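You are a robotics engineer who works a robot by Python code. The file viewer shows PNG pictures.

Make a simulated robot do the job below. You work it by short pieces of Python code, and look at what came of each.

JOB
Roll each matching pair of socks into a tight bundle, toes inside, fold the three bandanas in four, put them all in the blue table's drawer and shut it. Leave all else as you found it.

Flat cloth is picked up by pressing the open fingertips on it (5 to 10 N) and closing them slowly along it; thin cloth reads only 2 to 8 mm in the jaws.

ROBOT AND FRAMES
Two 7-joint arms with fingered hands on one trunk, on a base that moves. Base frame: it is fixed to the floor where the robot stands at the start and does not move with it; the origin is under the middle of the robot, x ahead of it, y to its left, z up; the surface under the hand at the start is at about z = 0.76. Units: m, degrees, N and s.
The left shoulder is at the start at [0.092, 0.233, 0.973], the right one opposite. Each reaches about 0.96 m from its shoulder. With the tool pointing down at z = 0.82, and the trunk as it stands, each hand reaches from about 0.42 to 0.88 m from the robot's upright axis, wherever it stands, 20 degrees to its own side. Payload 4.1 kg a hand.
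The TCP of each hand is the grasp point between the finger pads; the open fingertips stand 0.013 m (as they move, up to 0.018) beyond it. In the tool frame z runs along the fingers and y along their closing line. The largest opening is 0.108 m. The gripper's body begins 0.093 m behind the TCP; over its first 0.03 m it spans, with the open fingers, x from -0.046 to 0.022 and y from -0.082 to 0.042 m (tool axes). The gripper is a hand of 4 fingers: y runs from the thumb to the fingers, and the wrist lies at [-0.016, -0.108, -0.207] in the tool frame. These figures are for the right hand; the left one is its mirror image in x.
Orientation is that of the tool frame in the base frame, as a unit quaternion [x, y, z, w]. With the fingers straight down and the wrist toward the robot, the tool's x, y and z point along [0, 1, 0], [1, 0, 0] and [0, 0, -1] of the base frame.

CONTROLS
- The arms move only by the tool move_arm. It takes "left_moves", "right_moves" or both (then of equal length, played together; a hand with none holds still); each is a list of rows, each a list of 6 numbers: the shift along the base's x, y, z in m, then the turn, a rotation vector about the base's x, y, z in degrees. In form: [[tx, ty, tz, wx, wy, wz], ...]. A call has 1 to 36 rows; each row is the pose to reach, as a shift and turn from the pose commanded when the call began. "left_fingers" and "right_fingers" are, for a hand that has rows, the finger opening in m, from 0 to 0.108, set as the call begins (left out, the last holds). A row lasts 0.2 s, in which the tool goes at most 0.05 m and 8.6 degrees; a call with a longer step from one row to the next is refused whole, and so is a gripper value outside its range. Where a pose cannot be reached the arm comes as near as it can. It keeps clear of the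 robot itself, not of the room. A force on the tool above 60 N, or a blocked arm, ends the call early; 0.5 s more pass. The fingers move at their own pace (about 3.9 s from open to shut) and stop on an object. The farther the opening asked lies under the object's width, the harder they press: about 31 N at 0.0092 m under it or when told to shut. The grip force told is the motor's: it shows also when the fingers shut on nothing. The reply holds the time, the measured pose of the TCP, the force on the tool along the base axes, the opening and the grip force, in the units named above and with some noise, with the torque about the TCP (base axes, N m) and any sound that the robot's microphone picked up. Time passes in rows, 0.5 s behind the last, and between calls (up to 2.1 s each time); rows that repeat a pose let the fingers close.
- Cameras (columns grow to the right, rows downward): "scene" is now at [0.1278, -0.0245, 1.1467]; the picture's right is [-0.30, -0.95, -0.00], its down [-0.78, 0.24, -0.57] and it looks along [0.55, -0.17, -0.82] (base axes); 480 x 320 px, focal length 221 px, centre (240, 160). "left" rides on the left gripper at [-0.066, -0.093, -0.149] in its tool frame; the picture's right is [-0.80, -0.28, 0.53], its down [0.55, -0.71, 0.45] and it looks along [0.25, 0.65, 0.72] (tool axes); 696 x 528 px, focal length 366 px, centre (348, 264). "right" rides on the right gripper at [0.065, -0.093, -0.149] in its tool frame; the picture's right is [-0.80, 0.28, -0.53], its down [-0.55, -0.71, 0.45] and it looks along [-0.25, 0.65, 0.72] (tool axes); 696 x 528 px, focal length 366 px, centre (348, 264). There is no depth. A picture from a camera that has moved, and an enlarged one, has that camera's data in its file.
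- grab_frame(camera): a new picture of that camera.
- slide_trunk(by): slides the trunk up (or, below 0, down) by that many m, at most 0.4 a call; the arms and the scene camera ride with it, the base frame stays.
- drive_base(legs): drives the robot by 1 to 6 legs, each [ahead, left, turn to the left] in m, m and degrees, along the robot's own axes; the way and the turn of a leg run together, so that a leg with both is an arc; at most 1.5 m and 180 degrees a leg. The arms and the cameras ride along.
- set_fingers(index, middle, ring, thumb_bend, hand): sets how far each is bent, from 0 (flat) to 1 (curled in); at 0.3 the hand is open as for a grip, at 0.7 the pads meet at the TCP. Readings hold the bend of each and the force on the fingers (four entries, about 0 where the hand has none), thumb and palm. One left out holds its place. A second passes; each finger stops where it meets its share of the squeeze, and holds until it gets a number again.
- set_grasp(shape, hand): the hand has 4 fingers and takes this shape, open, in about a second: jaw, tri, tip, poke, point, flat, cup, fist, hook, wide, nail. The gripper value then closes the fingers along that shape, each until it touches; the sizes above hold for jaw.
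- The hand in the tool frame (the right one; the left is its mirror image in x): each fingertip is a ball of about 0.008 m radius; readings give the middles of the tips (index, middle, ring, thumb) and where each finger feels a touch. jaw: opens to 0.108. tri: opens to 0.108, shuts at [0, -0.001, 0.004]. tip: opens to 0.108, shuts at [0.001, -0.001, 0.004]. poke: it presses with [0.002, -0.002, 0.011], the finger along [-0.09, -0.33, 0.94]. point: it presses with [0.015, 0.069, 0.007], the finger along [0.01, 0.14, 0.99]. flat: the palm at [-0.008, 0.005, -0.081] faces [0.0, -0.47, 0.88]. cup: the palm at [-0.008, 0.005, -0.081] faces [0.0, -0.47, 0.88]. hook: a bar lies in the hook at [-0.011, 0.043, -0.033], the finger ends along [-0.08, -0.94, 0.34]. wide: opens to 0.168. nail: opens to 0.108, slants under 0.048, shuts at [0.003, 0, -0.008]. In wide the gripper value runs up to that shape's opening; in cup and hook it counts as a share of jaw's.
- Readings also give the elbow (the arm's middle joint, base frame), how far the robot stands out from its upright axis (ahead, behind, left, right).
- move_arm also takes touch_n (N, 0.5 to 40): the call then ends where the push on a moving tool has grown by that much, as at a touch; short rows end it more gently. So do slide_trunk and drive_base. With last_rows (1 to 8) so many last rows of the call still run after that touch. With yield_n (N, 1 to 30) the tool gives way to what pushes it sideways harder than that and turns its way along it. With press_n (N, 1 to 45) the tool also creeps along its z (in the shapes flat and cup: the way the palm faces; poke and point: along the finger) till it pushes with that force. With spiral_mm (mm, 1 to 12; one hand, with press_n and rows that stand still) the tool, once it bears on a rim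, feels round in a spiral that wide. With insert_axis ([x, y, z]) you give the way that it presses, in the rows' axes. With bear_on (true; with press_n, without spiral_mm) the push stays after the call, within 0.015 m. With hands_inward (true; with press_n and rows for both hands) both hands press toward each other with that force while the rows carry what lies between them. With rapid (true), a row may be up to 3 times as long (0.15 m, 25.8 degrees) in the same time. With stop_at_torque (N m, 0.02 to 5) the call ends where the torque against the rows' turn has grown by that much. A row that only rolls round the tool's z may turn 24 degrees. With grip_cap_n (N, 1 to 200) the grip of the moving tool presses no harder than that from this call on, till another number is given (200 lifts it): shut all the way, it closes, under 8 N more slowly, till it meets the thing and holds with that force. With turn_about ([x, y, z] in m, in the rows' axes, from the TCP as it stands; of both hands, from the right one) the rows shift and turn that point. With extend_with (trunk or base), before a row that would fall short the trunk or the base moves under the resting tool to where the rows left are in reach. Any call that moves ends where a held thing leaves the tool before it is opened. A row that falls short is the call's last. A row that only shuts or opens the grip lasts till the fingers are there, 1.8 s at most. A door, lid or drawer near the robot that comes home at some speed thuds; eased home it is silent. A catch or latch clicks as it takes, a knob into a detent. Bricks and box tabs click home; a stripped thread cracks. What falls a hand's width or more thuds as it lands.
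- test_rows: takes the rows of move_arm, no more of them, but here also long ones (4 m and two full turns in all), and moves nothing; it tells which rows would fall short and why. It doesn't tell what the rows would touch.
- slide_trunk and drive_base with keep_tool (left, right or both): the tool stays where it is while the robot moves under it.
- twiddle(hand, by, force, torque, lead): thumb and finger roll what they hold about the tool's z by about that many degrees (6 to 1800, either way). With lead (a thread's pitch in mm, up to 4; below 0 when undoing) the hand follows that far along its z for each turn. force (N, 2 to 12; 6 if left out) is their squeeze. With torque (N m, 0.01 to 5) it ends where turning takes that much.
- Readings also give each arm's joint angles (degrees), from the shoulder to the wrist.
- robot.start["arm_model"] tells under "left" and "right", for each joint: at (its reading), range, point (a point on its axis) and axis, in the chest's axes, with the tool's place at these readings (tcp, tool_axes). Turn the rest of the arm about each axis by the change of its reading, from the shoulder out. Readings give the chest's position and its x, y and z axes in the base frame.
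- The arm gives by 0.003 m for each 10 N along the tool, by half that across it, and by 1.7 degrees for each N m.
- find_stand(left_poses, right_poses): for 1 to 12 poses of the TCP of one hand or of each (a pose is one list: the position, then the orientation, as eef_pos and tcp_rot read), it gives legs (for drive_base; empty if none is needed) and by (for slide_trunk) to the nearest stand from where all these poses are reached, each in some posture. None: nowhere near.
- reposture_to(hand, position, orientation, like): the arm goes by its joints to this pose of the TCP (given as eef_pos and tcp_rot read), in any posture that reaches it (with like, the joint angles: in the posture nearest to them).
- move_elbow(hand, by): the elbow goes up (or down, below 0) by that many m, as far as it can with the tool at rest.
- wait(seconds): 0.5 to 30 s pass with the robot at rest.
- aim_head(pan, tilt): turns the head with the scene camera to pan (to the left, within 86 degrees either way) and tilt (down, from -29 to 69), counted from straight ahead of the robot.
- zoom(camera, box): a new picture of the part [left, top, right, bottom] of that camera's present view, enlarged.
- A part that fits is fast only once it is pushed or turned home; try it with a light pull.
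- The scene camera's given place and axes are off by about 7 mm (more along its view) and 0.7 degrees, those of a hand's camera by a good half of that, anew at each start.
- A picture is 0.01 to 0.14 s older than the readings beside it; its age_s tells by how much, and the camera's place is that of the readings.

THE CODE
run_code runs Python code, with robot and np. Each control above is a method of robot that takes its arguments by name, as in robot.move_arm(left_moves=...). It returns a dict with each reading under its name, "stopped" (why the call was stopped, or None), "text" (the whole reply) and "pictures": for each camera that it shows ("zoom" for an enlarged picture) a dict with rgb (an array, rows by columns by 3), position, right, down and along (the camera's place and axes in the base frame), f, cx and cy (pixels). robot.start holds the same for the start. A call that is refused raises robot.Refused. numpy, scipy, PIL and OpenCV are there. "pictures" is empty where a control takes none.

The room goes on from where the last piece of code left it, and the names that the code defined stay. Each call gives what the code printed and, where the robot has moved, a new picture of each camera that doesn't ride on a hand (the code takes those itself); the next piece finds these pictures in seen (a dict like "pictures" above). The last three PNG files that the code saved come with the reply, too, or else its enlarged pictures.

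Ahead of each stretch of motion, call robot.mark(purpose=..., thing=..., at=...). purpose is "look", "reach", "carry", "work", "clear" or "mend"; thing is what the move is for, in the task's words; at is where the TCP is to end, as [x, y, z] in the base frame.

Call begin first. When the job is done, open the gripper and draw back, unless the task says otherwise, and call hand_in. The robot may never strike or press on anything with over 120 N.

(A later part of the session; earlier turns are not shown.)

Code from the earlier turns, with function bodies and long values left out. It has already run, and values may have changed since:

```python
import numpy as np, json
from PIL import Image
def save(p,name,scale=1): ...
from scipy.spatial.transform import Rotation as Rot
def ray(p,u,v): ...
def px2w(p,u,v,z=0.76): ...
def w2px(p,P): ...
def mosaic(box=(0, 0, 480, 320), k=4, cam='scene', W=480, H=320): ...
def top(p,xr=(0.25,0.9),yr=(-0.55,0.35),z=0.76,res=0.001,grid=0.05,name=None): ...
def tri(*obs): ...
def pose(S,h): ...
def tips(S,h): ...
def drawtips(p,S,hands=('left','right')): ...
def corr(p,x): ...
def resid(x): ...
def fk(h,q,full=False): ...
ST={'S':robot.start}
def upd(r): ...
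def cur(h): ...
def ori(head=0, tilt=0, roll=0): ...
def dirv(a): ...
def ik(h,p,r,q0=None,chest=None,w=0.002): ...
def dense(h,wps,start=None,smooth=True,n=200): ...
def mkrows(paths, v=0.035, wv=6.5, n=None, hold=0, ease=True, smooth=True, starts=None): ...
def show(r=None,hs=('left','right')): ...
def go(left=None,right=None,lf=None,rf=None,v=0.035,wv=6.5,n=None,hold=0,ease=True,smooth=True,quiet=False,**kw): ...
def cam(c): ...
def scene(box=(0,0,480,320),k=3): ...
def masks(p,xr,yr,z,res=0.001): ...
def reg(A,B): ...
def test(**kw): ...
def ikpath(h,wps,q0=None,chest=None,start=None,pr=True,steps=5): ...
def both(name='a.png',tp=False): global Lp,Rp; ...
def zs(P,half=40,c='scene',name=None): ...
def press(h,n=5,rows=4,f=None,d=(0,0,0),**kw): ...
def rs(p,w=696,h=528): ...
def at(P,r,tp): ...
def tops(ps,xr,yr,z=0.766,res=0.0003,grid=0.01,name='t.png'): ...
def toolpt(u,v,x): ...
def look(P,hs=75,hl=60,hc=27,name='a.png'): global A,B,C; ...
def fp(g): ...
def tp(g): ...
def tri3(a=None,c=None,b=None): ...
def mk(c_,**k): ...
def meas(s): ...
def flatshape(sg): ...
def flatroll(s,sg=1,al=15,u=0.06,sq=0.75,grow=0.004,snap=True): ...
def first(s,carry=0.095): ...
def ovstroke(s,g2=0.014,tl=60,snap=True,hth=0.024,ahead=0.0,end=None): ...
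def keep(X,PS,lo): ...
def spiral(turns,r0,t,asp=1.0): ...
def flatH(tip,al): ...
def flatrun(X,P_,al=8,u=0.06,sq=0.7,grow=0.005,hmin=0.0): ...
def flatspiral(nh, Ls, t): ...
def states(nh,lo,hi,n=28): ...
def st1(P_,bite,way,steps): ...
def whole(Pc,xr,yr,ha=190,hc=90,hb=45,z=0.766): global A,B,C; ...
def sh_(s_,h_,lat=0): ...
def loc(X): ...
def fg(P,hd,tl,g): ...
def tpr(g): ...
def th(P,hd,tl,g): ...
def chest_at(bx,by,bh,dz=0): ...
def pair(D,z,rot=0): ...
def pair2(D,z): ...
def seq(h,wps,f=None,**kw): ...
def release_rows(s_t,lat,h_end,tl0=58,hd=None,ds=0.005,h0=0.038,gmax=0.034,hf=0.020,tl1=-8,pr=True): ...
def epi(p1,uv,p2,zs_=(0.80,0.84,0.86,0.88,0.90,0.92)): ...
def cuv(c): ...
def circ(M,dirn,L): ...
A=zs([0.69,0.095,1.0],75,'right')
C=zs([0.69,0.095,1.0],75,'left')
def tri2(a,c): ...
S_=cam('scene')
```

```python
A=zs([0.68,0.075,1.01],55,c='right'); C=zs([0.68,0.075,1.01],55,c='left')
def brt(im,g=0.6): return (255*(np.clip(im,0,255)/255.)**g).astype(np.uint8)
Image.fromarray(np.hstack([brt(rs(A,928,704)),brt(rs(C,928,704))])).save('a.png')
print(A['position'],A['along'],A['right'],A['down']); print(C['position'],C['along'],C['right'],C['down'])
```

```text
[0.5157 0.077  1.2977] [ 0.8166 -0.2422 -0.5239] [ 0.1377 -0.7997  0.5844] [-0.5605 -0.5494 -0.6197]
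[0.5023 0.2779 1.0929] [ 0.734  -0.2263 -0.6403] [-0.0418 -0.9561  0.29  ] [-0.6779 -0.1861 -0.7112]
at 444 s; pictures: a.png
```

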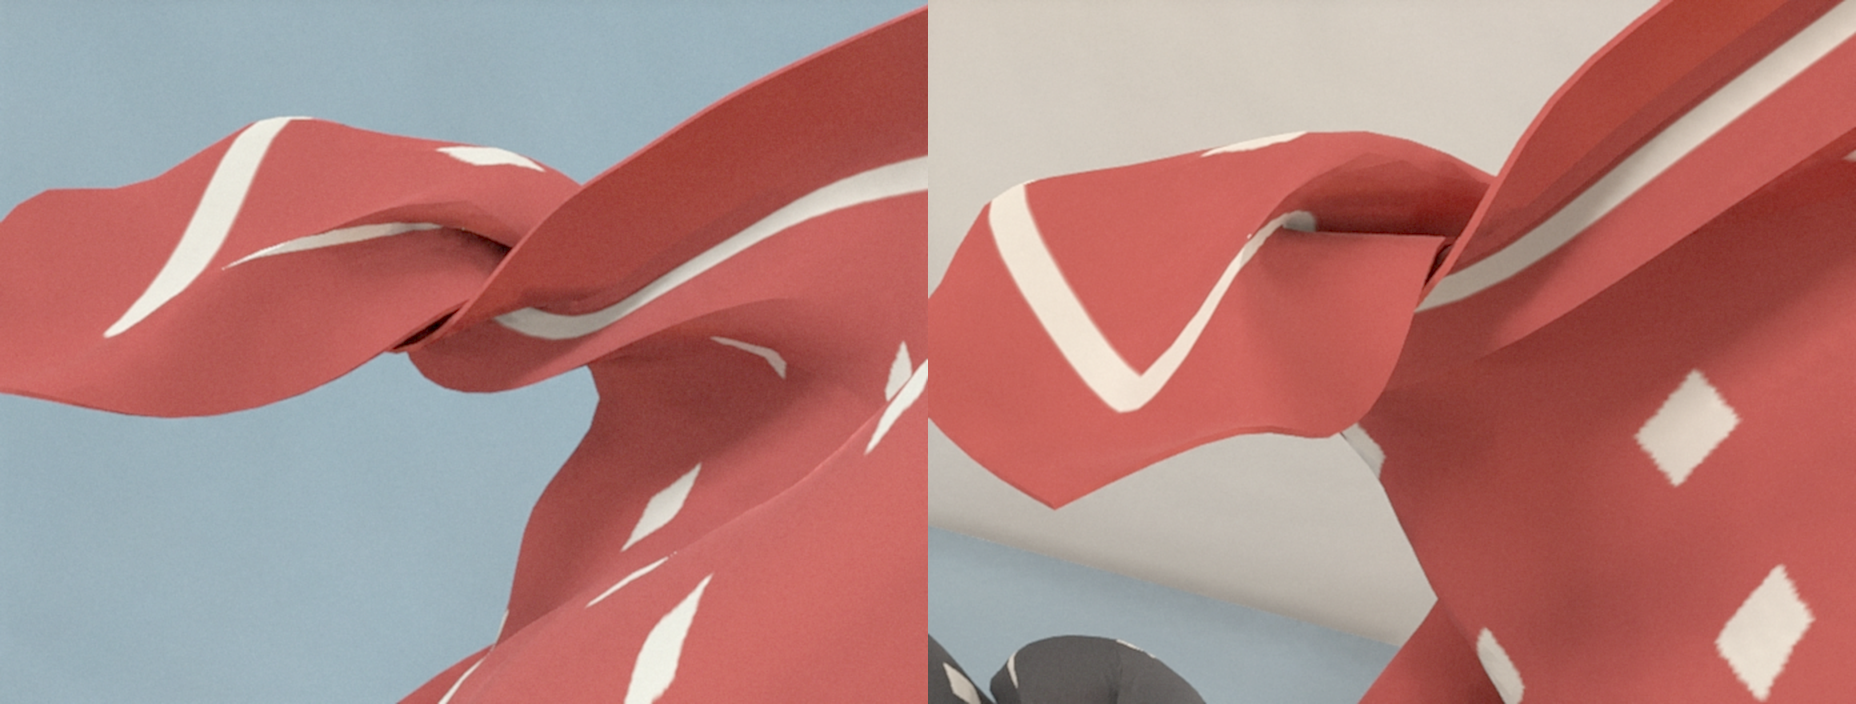

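```python
S=ST['S']
def RL(turn,roll=-80,head=0): return ori(head,0,roll)*Rot.from_euler('z',turn,degrees=True)
P=np.array([0.672,0.15,1.004])
for roll,head in[(-80,0),(-80,25)]:
    print(roll,head)
    ikpath('left',[(P,RL(t,roll,head)) for t in (0,-45,-90,-135,-180,-225,-270,-315)],steps=3)
```

```text
-80 0
l [0.672 0.15  1.004] [  0.   0. -80.] [  60   73  -54   97  -35   19 -153] err 0.000 0.0 elb [0.3  0.56 0.96]
l [0.672 0.15  1.004] [ 10.  44. -76.] [  90   77  -83   90  -40   41 -102] err 0.000 0.0 elb [0.31 0.53 1.07]
l [0.672 0.15  1.004] [90. 80. -0.] [100  67 -94  72 -29  74 -74] err 0.000 0.0 elb [0.36 0.48 1.1 ]
l [0.672 0.15  1.004] [170.  44.  76.] [  99   54 -101   50  -10  103  -47] err 0.000 0.0 elb [0.41 0.42 1.08]
l [0.672 0.15  1.004] [180.   0.  80.] [ 91  49 -97  45  10 113  -7] err 0.007 1.5 elb [0.43 0.4  1.03]
l [0.672 0.15  1.004] [-170.  -44.   76.] [ 81  50 -87  54  26 101  34] err 0.000 0.0 elb [0.42 0.43 0.98]
l [0.672 0.15  1.004] [-90. -80.   0.] [ 78  63 -89  83  45  71  56] err 0.000 0.0 elb [0.37 0.5  0.99]
l [0.672 0.15  1.004] [-10. -44. -76.] [ 82  75 -91 106  68  39  73] err 0.000 0.0 elb [0.32 0.54 1.03]
-80 25
l [0.672 0.15  1.004] [ 25.   0. -80.] [  79   81  -62  115 -140   29  -32] err 0.000 0.0 elb [0.29 0.56 1.05]
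l [0.672 0.15  1.004] [ 35.  44. -76.] [ 85  78 -65 103 -89  44 -41] err 0.000 0.0 elb [0.3  0.54 1.06]
l [0.672 0.15  1.004] [115.  80.  -0.] [ 85  71 -64  87 -58  64 -32] err 0.000 0.0 elb [0.34 0.52 1.05]
l [0.672 0.15  1.004] [-165.   44.   76.] [ 82  65 -65  73 -33  78 -14] err 0.000 0.0 elb [0.37 0.5  1.03]
l [0.672 0.15  1.004] [-155.    0.   80.] [ 74  61 -65  71  -8  79  10] err 0.000 0.0 elb [0.38 0.49 0.98]
l [0.672 0.15  1.004] [-145.  -44.   76.] [ 63  63 -61  84  15  61  31] err 0.000 0.0 elb [0.35 0.52 0.93]
l [0.672 0.15  1.004] [-65. -80.   0.] [ 48  64 -46 106  42  28  41] err 0.000 0.0 elb [0.31 0.54 0.88]
l [0.672 0.15  1.004] [ 15. -44. -76.] [ 33  39 -13 121  36 -27  67] err 0.000 0.0 elb [0.3  0.45 0.73]
at 444 s; pictures: none, as the robot has not moved
```

```python
P=np.array([0.672,0.165,1.008])
t=test(left=[((0.64,0.2,0.985),RL(-40,-66,8)),(P,RL(-90,-80,0))])
if 'every row' in t['text']:
    robot.mark(purpose='mend',thing='red bandana (twisted corner)',at=list(P))
    go(left=[((0.64,0.2,0.985),RL(-40,-66,8)),(P,RL(-90,-80,0))],lf=0.035,wv=7.5)
    both('b.png')
    A=zs([0.68,0.075,1.01],60,c='right'); C=zs([0.68,0.075,1.01],90,c='left')
    Image.fromarray(np.hstack([brt(rs(A,928,704)),brt(rs(C,928,704))])).save('a.png')
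    print(C['position'],C['along'],C['right'],C['down'])
```

```text
every row is in reach
left fingertips at the last pose, as now bent (base frame): [[0.681, 0.166, 0.98], [0.662, 0.166, 0.98], [0.644, 0.17, 0.981], [0.67, 0.157, 1.036]]
l p [0.6722 0.1652 1.0083] ori [89.9 80.3  0.1] F [-0.6, 0.8, 0.2] gap 0.034 grip 0.0 ff [0.0, 0.1, 0.0, 0.0, 0.0, 0.0] q [104, 69, -101, 73, -24, 73, -78]
  | left joints allow a turn about the tool's z of: [110.0, -60.0]
[0.7377 0.2958 1.1235] [-0.2492 -0.5972 -0.7624] [ 0.7953 -0.5754  0.1907] [-0.5525 -0.5588  0.6184]
at 448 s; pictures: scene, b.png, a.png
```

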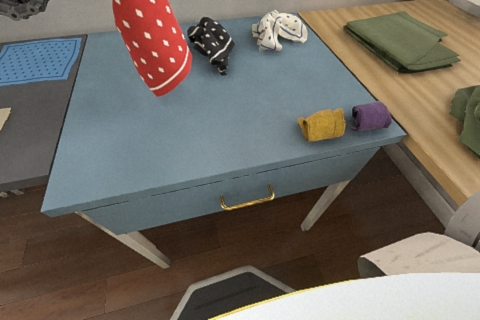

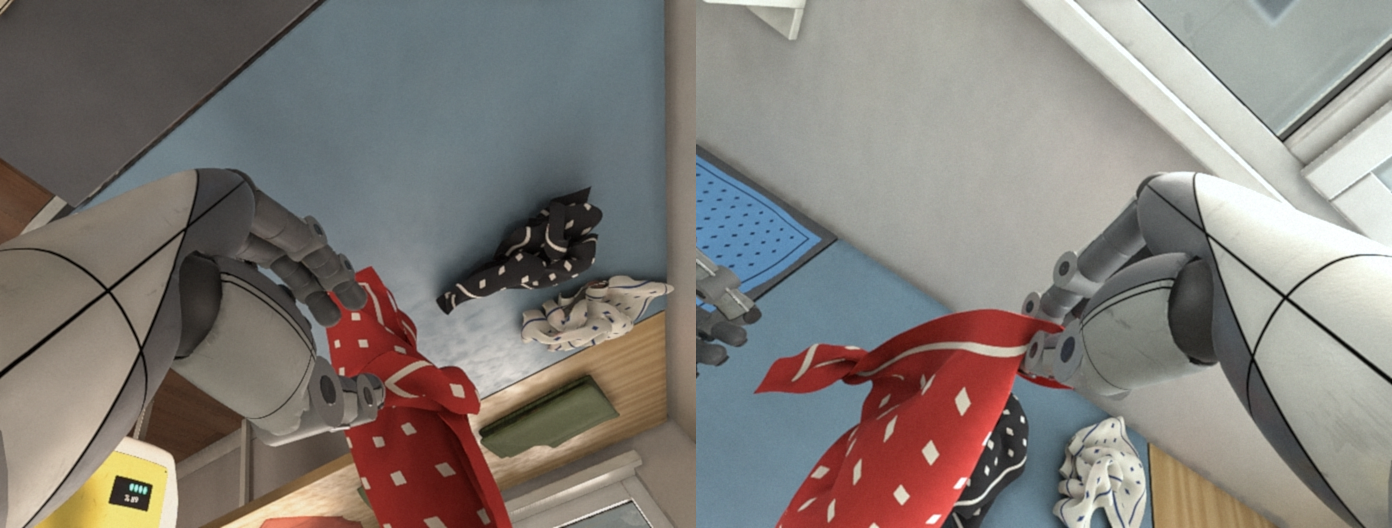

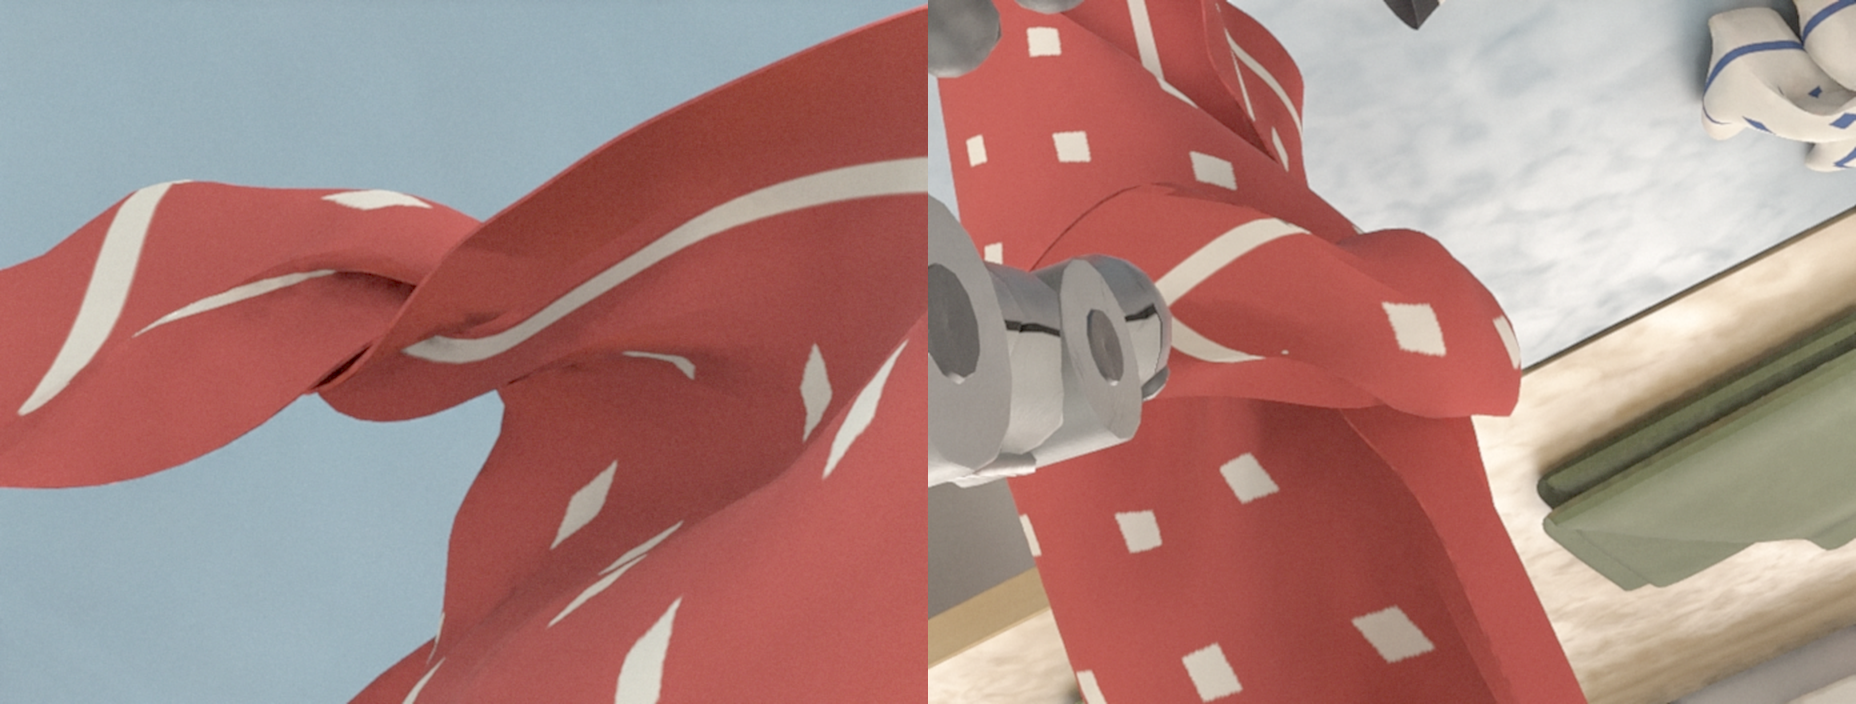

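```python
ims=[]
for k in range(3):
    upd(robot.wait(seconds=5))
    a=zs([0.68,0.085,1.01],85,c='right'); c=zs([0.68,0.075,1.01],110,c='left')
    ims.append(np.vstack([brt(rs(a,620,470)),brt(rs(c,620,470))]))
Image.fromarray(np.hstack(ims)).save('a.png')
```

```text
at 463 s; pictures: scene, a.png
```

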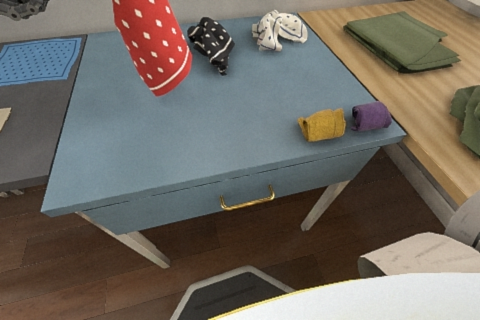

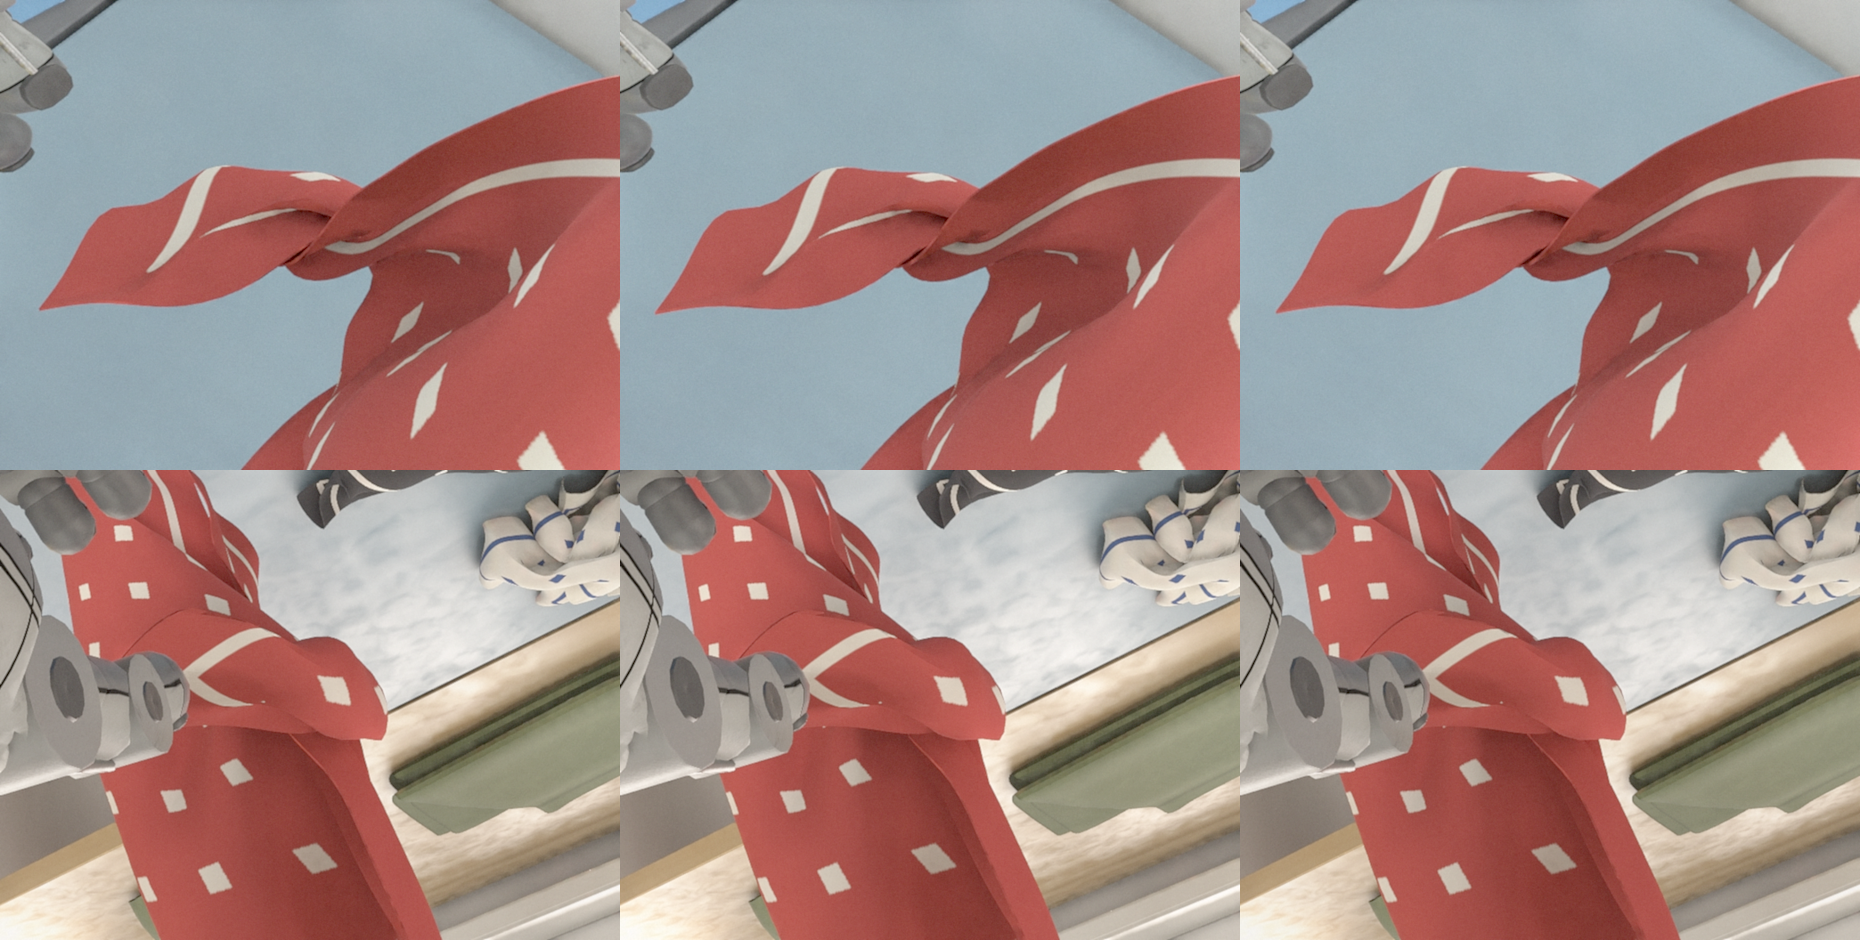

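```python
A=zs([0.67,0.105,1.005],60,c='right'); C=zs([0.67,0.105,1.005],90,c='left')
Image.fromarray(np.hstack([brt(rs(A,928,704)),brt(rs(C,928,704))])).save('a.png')
P=np.array([0.668,0.105,1.003])
wp=[(P,RL(-90,-80,0))]+[(P+np.array([0,0.02,0.02])*k/6,RL(-90-45*k,rl,0)) for k,rl in zip(range(1,7),(-80,-80,-75,-70,-55,-40))]
ikpath('left',wp,steps=4)
t=test(left=wp)
```

```text
l [0.668 0.105 1.003] [90. 80. -0.] [ 105   65 -101   76  -24   67  -73] err 0.000 0.0 elb [0.36 0.46 1.12]
l [0.668  0.1083 1.0063] [170.  44.  76.] [ 103   53 -107   55   -5   98  -47] err 0.000 0.0 elb [0.41 0.4  1.1 ]
l [0.668  0.1117 1.0097] [180.   0.  80.] [  97   46 -111   46   19  112  -11] err 0.000 0.0 elb [0.44 0.37 1.06]
l [0.668 0.115 1.013] [-165.  -43.   69.] [  96   51 -114   61   40  100   25] err 0.000 0.0 elb [0.43 0.41 1.06]
l [0.668  0.1183 1.0163] [-90. -70.   0.] [ 101   62 -120   87   57   74   50] err 0.000 0.0 elb [0.38 0.46 1.1 ]
l [0.668  0.1217 1.0197] [-30. -35. -45.] [ 121   71 -132  106   66   35   78] err 0.000 0.0 elb [0.31 0.48 1.18]
l [0.668 0.125 1.023] [ -0.   0. -40.] [ 131   71 -118  112  105  -24   78] err 0.000 0.0 elb [0.28 0.47 1.22]
left hand would fall short: row 5, 6 (row 5: joint 7 at its end (1 is at the shoulder); short by 0.001 m and 54.0 degrees; another posture of the arm reaches the last pose; with extend_with the robot looks for a place from which the rows are in reach)
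left fingertips at the last pose, as now bent (base frame): [[0.693, 0.115, 1.025], [0.694, 0.13, 1.012], [0.694, 0.147, 1.005], [0.642, 0.124, 1.019]]
at 463 s; pictures: scene, a.png
```

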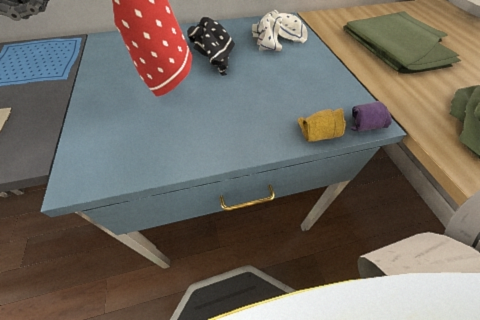

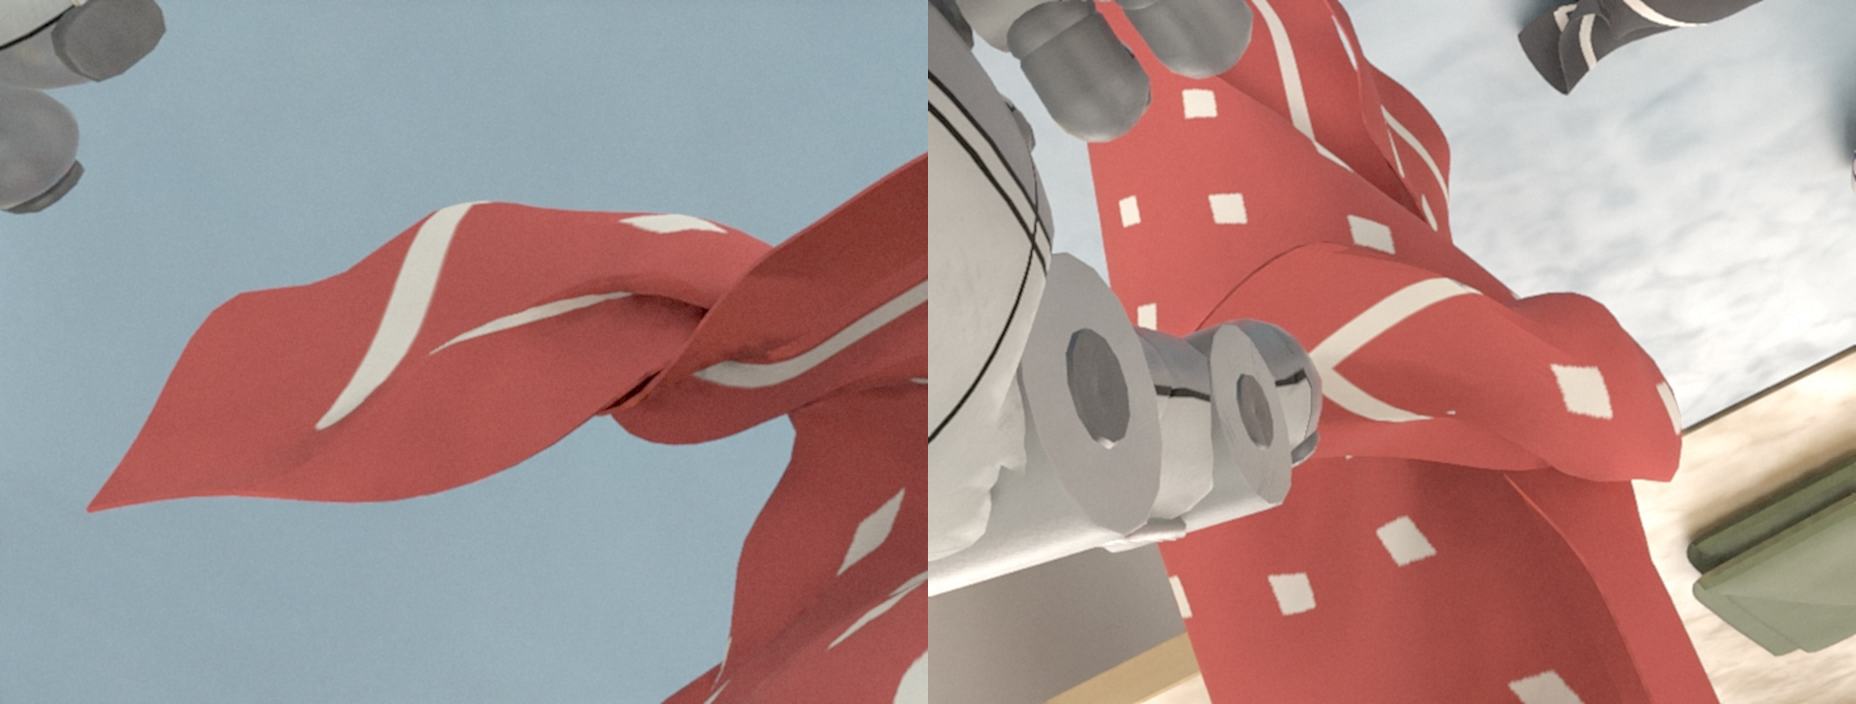

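```python
print(tri2((465,203),(1455,287)), tri2((672,223),(1583,392)), tri2((322,428),(1318,362)), tri2((240,293),(1320,243)))
for z in (0.995,1.0,1.005): print(px2w(A,88*.75,512*.75,z))
def tq(**kw):
    rows={}
    for h in('left','right'):
        if h in kw:
            p0,r0=cur(h); rows[h+'_moves']=[list(np.array(p)-p0)+list((r*r0.inv()).as_rotvec(degrees=True)) for p,r in kw[h]]
    return robot.test_rows(**rows)['text']
P=np.array([0.668,0.105,1.003])
for head in (-25,0,25,45):
  for prof in [(-80,-80,-80,-80,-80,-80),(-80,-80,-90,-100,-100,-90),(-70,-55,-40,-30,-20,-10),(-80,-80,-70,-40,-10,0)]:
    wp=[(P,RL(-90,-80,0))]
    for k in range(1,19):
        u=k/18; wp.append((P+np.array([0,0.02,0.03])*u,RL(-90-270*u,np.interp(u*6,range(7),(-80,)+prof),head*min(1,u*1.5))))
    print(head,prof,tq(left=wp).split('\n')[0][:170])
```

```text
(array([0.6862, 0.1164, 1.0077]), [0.0003, 0.0003]) (array([0.6913, 0.0933, 1.0184]), [0.0008, 0.0008]) (array([0.6577, 0.1112, 1.0025]), [0.0025, 0.0025]) (array([0.671 , 0.1297, 0.9971]), [0.0029, 0.0029])
[0.6395 0.127  0.995 ]
[0.6375 0.1261 1.    ]
[0.6354 0.1253 1.005 ]
-25 (-80, -80, -80, -80, -80, -80) left hand would fall short: row 5, 6, 7, 8, 9, 10, 11, 12, 13, 14, 15, 16, 17 (row 5: joint 6 at its end (1 is at the shoulder); short by 0.001 m and 4.0 degrees; another
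-25 (-80, -80, -90, -100, -100, -90) left hand would fall short: row 5, 6, 7, 8, 9, 10, 11, 12, 13, 14, 15, 16, 17 (row 5: joint 6 at its end (1 is at the shoulder); short by 0.001 m and 4.0 degrees; another
-25 (-70, -55, -40, -30, -20, -10) left hand would fall short: row 5, 6, 7, 8, 9, 10, 11, 12, 13, 15, 16, 17, 18 (row 5: joint 6 at its end (1 is at the shoulder); short by 0.001 m and 7.0 degrees; another
-25 (-80, -80, -70, -40, -10, 0) left hand would fall short: row 5, 6, 7, 8, 9, 10, 11, 12, 13, 15, 16, 17, 18, 19 (row 5: joint 6 at its end (1 is at the shoulder); short by 0.001 m and 4.0 degrees; ano
0 (-80, -80, -80, -80, -80, -80) left hand would fall short: row 13, 14, 15, 16 (row 13: joint 7 at its end (1 is at the shoulder); short by 0.001 m and 53.0 degrees; another posture of the arm reaches t
0 (-80, -80, -90, -100, -100, -90) left hand would fall short: row 13 (row 13: joint 6 at its end (1 is at the shoulder); short by 0.002 m and 293.0 degrees; another posture of the arm reaches the last pos
0 (-70, -55, -40, -30, -20, -10) left hand would fall short: row 7, 8, 13, 14, 15, 16, 17 (row 7: joint 6 at its end (1 is at the shoulder); short by 0.002 m and 15.0 degrees; another posture of the arm 
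0 (-80, -80, -70, -40, -10, 0) left hand would fall short: row 13, 14, 15, 16, 17 (row 13: joint 7 at its end (1 is at the shoulder); short by 0.001 m and 57.0 degrees; another posture of the arm reach
25 (-80, -80, -80, -80, -80, -80) every row is in reach
25 (-80, -80, -90, -100, -100, -90) every row is in reach
25 (-70, -55, -40, -30, -20, -10) left hand would fall short: row 13, 14, 15 (row 13: joint 7 at its end (1 is at the shoulder); short by 0.0 m and 32.0 degrees; another posture of the arm reaches the las
25 (-80, -80, -70, -40, -10, 0) left hand would fall short: row 13, 14, 15 (row 13: joint 7 at its end (1 is at the shoulder); short by 0.0 m and 32.0 degrees; another posture of the arm reaches the las
45 (-80, -80, -80, -80, -80, -80) every row is in reach
45 (-80, -80, -90, -100, -100, -90) left hand would fall short: row 19 (row 19: the arm would meet the robot's body; short by 0.002 m and 15.0 degrees; another posture of the arm reaches the last pose; with
45 (-70, -55, -40, -30, -20, -10) left hand would fall short: row 12, 13 (row 12: joint 7 at its end (1 is at the shoulder); short by 0.0 m and 31.0 degrees; another posture of the arm reaches the last po
45 (-80, -80, -70, -40, -10, 0) left hand would fall short: row 12, 13, 19 (row 12: joint 7 at its end (1 is at the shoulder); short by 0.0 m and 30.0 degrees; the last pose is in reach with the trunk m
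at 463 s; pictures: scene
```

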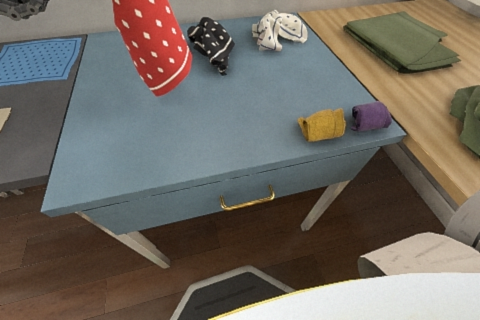

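```python
G=np.array([0.665,0.106,1.004])
wp=[((0.657,0.142,1.005),RL(-90,-85,13)),(G,RL(-90,-87,20))]
t=test(left=wp)
robot.mark(purpose='mend',thing='red bandana (twisted corner)',at=list(G))
go(left=wp,v=0.012,wv=4)
A=zs(G,70,c='right'); C=zs(G,110,c='left')
Image.fromarray(np.hstack([brt(rs(A,928,704)),brt(rs(C,928,704))])).save('a.png'); print(tips(ST['S'],'left'))
```

```text
every row is in reach
left fingertips at the last pose, as now bent (base frame): [[0.675, 0.106, 0.978], [0.657, 0.099, 0.978], [0.638, 0.098, 0.978], [0.665, 0.101, 1.03]]
l p [0.6649 0.1052 1.0042] ori [112.7  86.7   2.6] F [-1.3, 1.4, 0.1] gap 0.034 grip 0.1 ff [0.0, 0.0, 0.0, 0.1, 0.1, 0.0] q [107, 74, -103, 95, -28, 43, -54]
  | left joints allow a turn about the tool's z of: [230.0, -360.0]
[[0.6746 0.1052 0.9793]
 [0.6562 0.0977 0.9775]
 [0.6383 0.0966 0.9782]
 [0.6639 0.1003 1.03  ]]
at 465 s; pictures: scene, a.png
```

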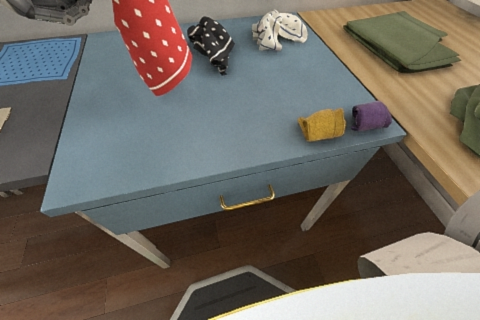

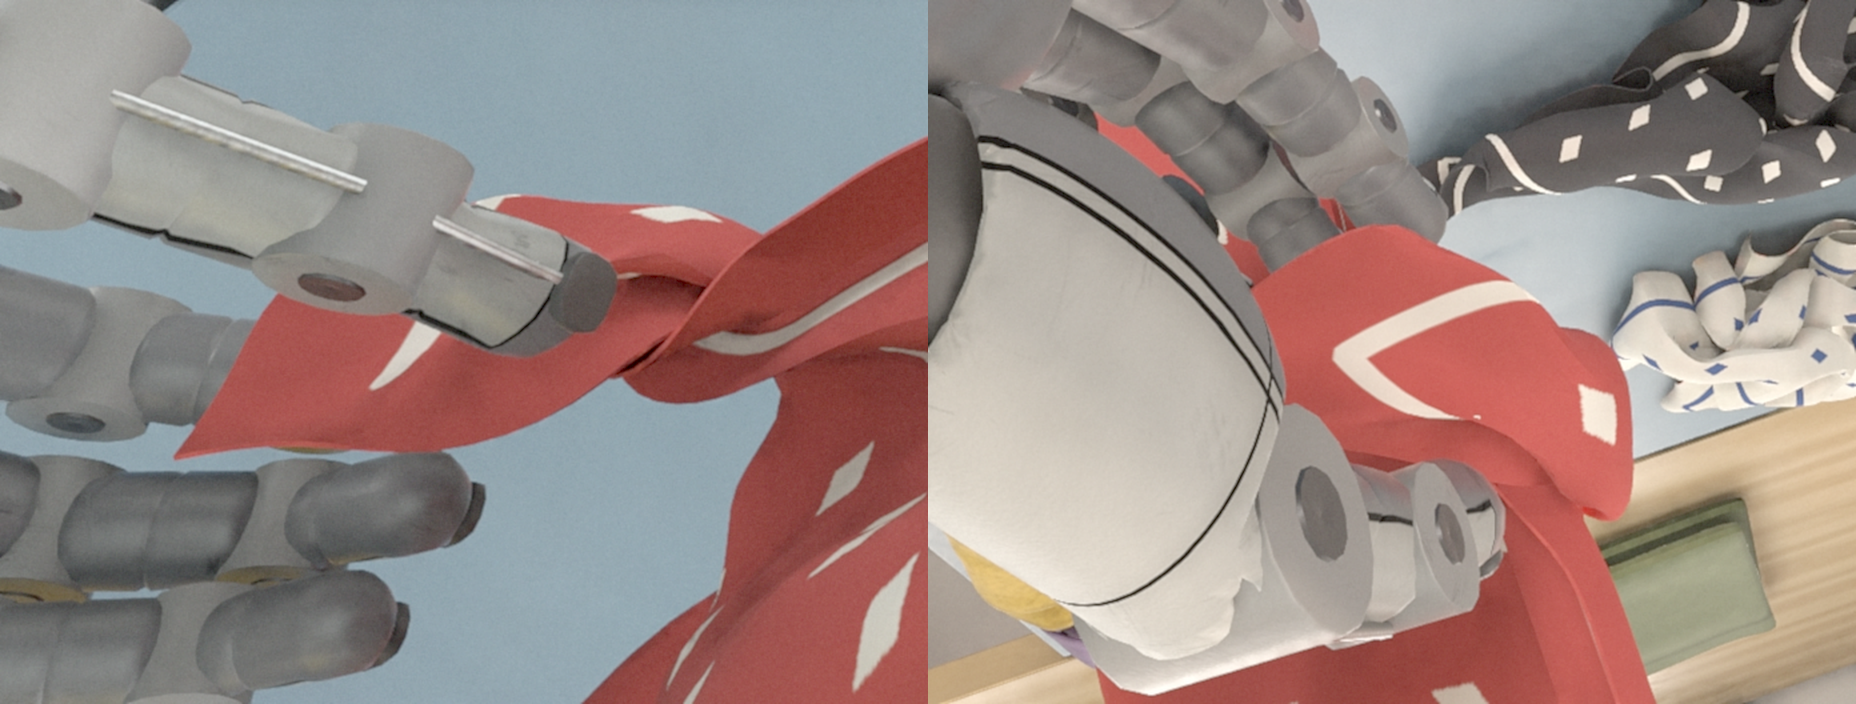

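```python
G=np.array([0.667,0.107,1.004])
go(left=[(G,RL(-90,-87,20))],lf=0.0,n=2,hold=7,grip_cap_n=15)
print(ST['S']['left_fingertips'])
A=zs(G,70,c='right'); C=zs(G,110,c='left')
Image.fromarray(np.hstack([brt(rs(A,928,704)),brt(rs(C,928,704))])).save('a.png')
def unw(u): return (G+np.array([-0.01,0.05,0.07])*u,RL(-90-270*u,np.interp(u,[0,0.2,1],[-87,-80,-80]),np.interp(u,[0,0.3,1],[20,28,28])))
wp=[unw(k/12) for k in range(1,13)]
for ext in ([((0.655,0.2,1.1),ori(15,0,-50)),((0.65,0.24,1.115),ori(0,0,-15))],[((0.655,0.2,1.1),ori(28,0,-50)),((0.65,0.24,1.115),ori(10,0,-15))]):
    print(tq(left=wp+ext))
```

```text
l p [0.6668 0.1074 1.0036] ori [114.8  87.1   4.8] F [-0.7, -0.4, 0.1] gap 0.0 grip 14.6 ff [0.0, 0.0, 0.0, 0.0, 0.1, 0.0] q [106, 74, -103, 94, -28, 43, -55]
  | left joints allow a turn about the tool's z of: [60.0, -360.0]
[[-0.0086, 0.0016, 0.0045], [0.0097, 0.0003, 0.005], [0.0278, 0.0006, -0.0002], [0.0002, -0.0116, 0.0047]]
every row is in reach
left fingertips at the last pose, as now bent (base frame): [[0.653, 0.229, 1.113], [0.651, 0.249, 1.108], [0.651, 0.267, 1.108], [0.641, 0.238, 1.111]]
every row is in reach
left fingertips at the last pose, as now bent (base frame): [[0.655, 0.229, 1.113], [0.65, 0.249, 1.108], [0.647, 0.267, 1.108], [0.642, 0.237, 1.111]]
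at 468 s; pictures: scene, a.png
```

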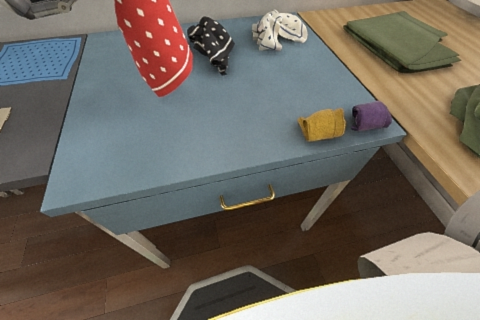

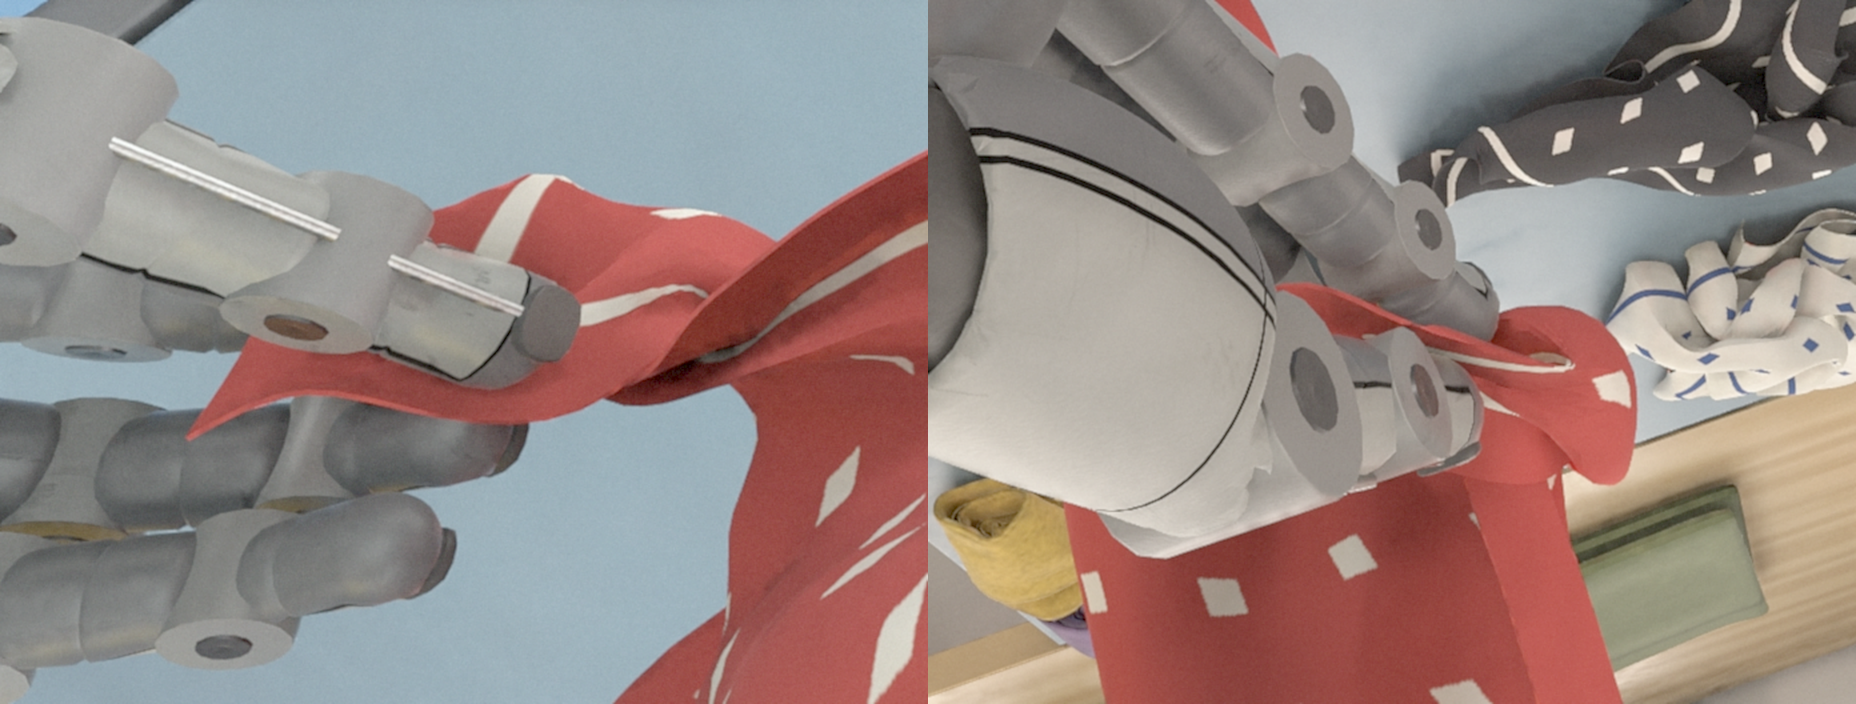

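```python
def unw(u): return (G+np.array([-0.005,0.09,0.06])*u,RL(-90-270*u,np.interp(u,[0,0.2,1],[-87,-80,-80]),np.interp(u,[0,0.3,1],[20,28,28])))
wp=[unw(k/12) for k in range(1,13)]
ext=[((0.655,0.22,1.1),ori(15,0,-50)),((0.65,0.24,1.115),ori(0,0,-15))]
tx=tq(left=wp+ext); print(tx)
if 'every row' in tx:
    robot.mark(purpose='mend',thing='red bandana (twisted corner)',at=list(wp[6][0]))
    go(left=wp[:7],wv=7.5)
    both('b.png')
    Gn=cur('left')[0]
    A=zs(Gn+[0.01,-0.04,0],110,c='right'); C=zs(Gn+[0.01,-0.04,0],150,c='left')
    Image.fromarray(np.hstack([brt(rs(A,928,704)),brt(rs(C,928,704))])).save('a.png')
```

```text
every row is in reach
left fingertips at the last pose, as now bent (base frame): [[0.653, 0.229, 1.113], [0.651, 0.249, 1.108], [0.651, 0.267, 1.108], [0.641, 0.238, 1.111]]
l p [0.6648 0.1598 1.0388] ori [-129.5  -65.5   65.4] F [-2.1, -1.1, -0.1] gap 0.0 grip 14.8 ff [0.1, 0.0, 0.0, 0.0, 0.1, 0.0] q [93, 77, -104, 105, 63, 58, 14]
  | left joints allow a turn about the tool's z of: [220.0, -90.0]
at 475 s; pictures: scene, b.png, a.png
```

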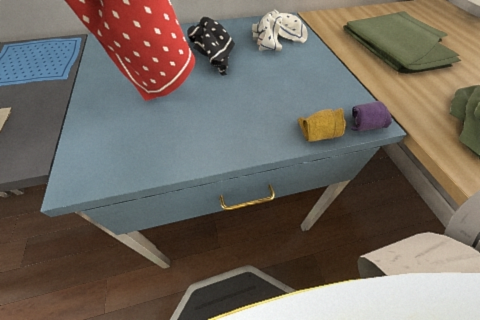

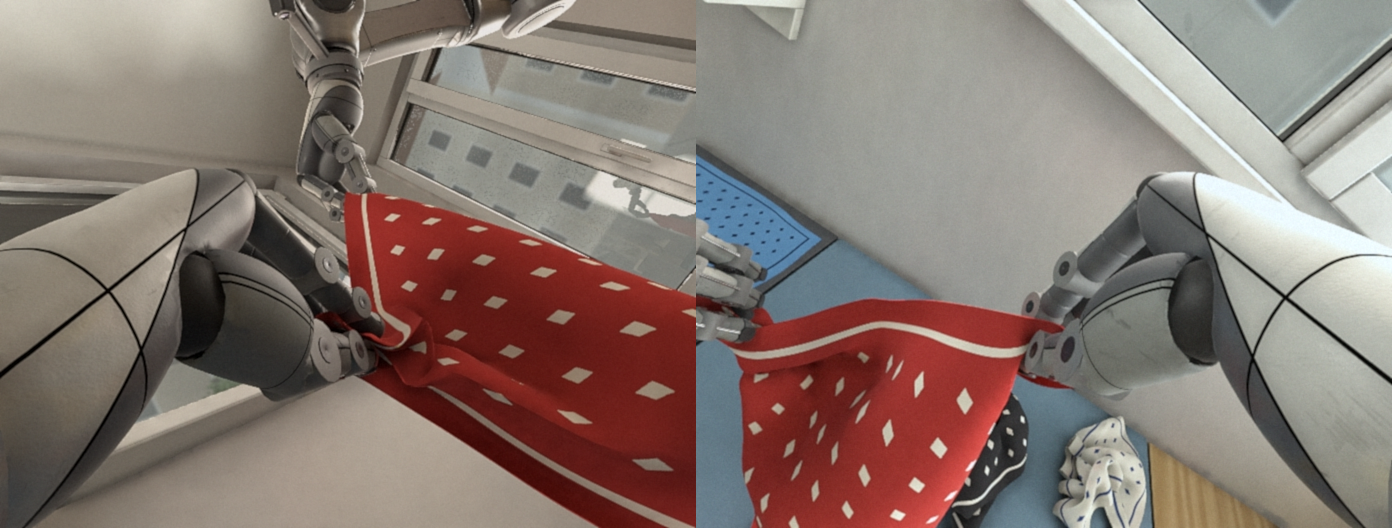

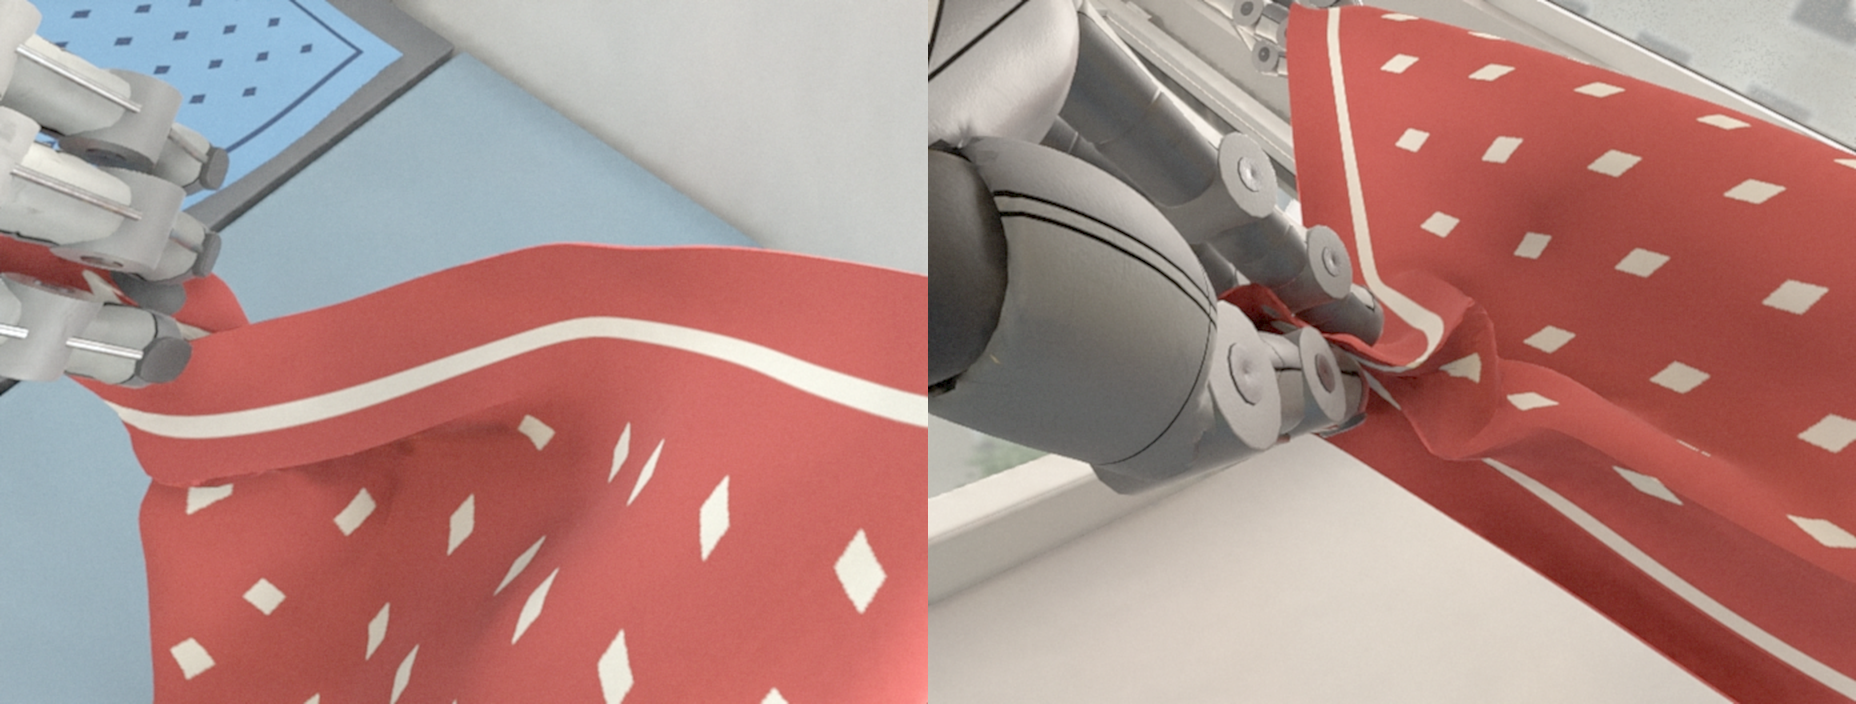

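```python
ext=[((0.655,0.22,1.1),ori(15,0,-50)),((0.65,0.24,1.115),ori(0,0,-15))]
tx=tq(left=wp[7:]+ext); print(tx)
if 'every row' in tx:
    robot.mark(purpose='mend',thing='red bandana (twisted corner)',at=list(ext[0][0]))
    go(left=wp[7:]+ext[:1],wv=7.5)
    both('b.png')
    print(tq(left=ext[1:]))
```

```text
every row is in reach
left fingertips at the last pose, as now bent (base frame): [[0.653, 0.228, 1.113], [0.65, 0.249, 1.109], [0.651, 0.267, 1.108], [0.642, 0.238, 1.112]]
l p [0.6547 0.2202 1.1004] ori [ 14.8  -0.  -50.3] F [-0.5, 0.7, -0.3] gap 0.0 grip 14.9 ff [0.0, 0.0, 0.0, 0.1, 0.0, 0.0] q [63, 53, -4, 114, 70, -93, 87]
  | left joints allow a turn about the tool's z of: [160.0, -130.0]
every row is in reach
left fingertips at the last pose, as now bent (base frame): [[0.654, 0.228, 1.113], [0.65, 0.249, 1.108], [0.651, 0.267, 1.108], [0.643, 0.238, 1.111]]
at 482 s; pictures: scene, b.png
```

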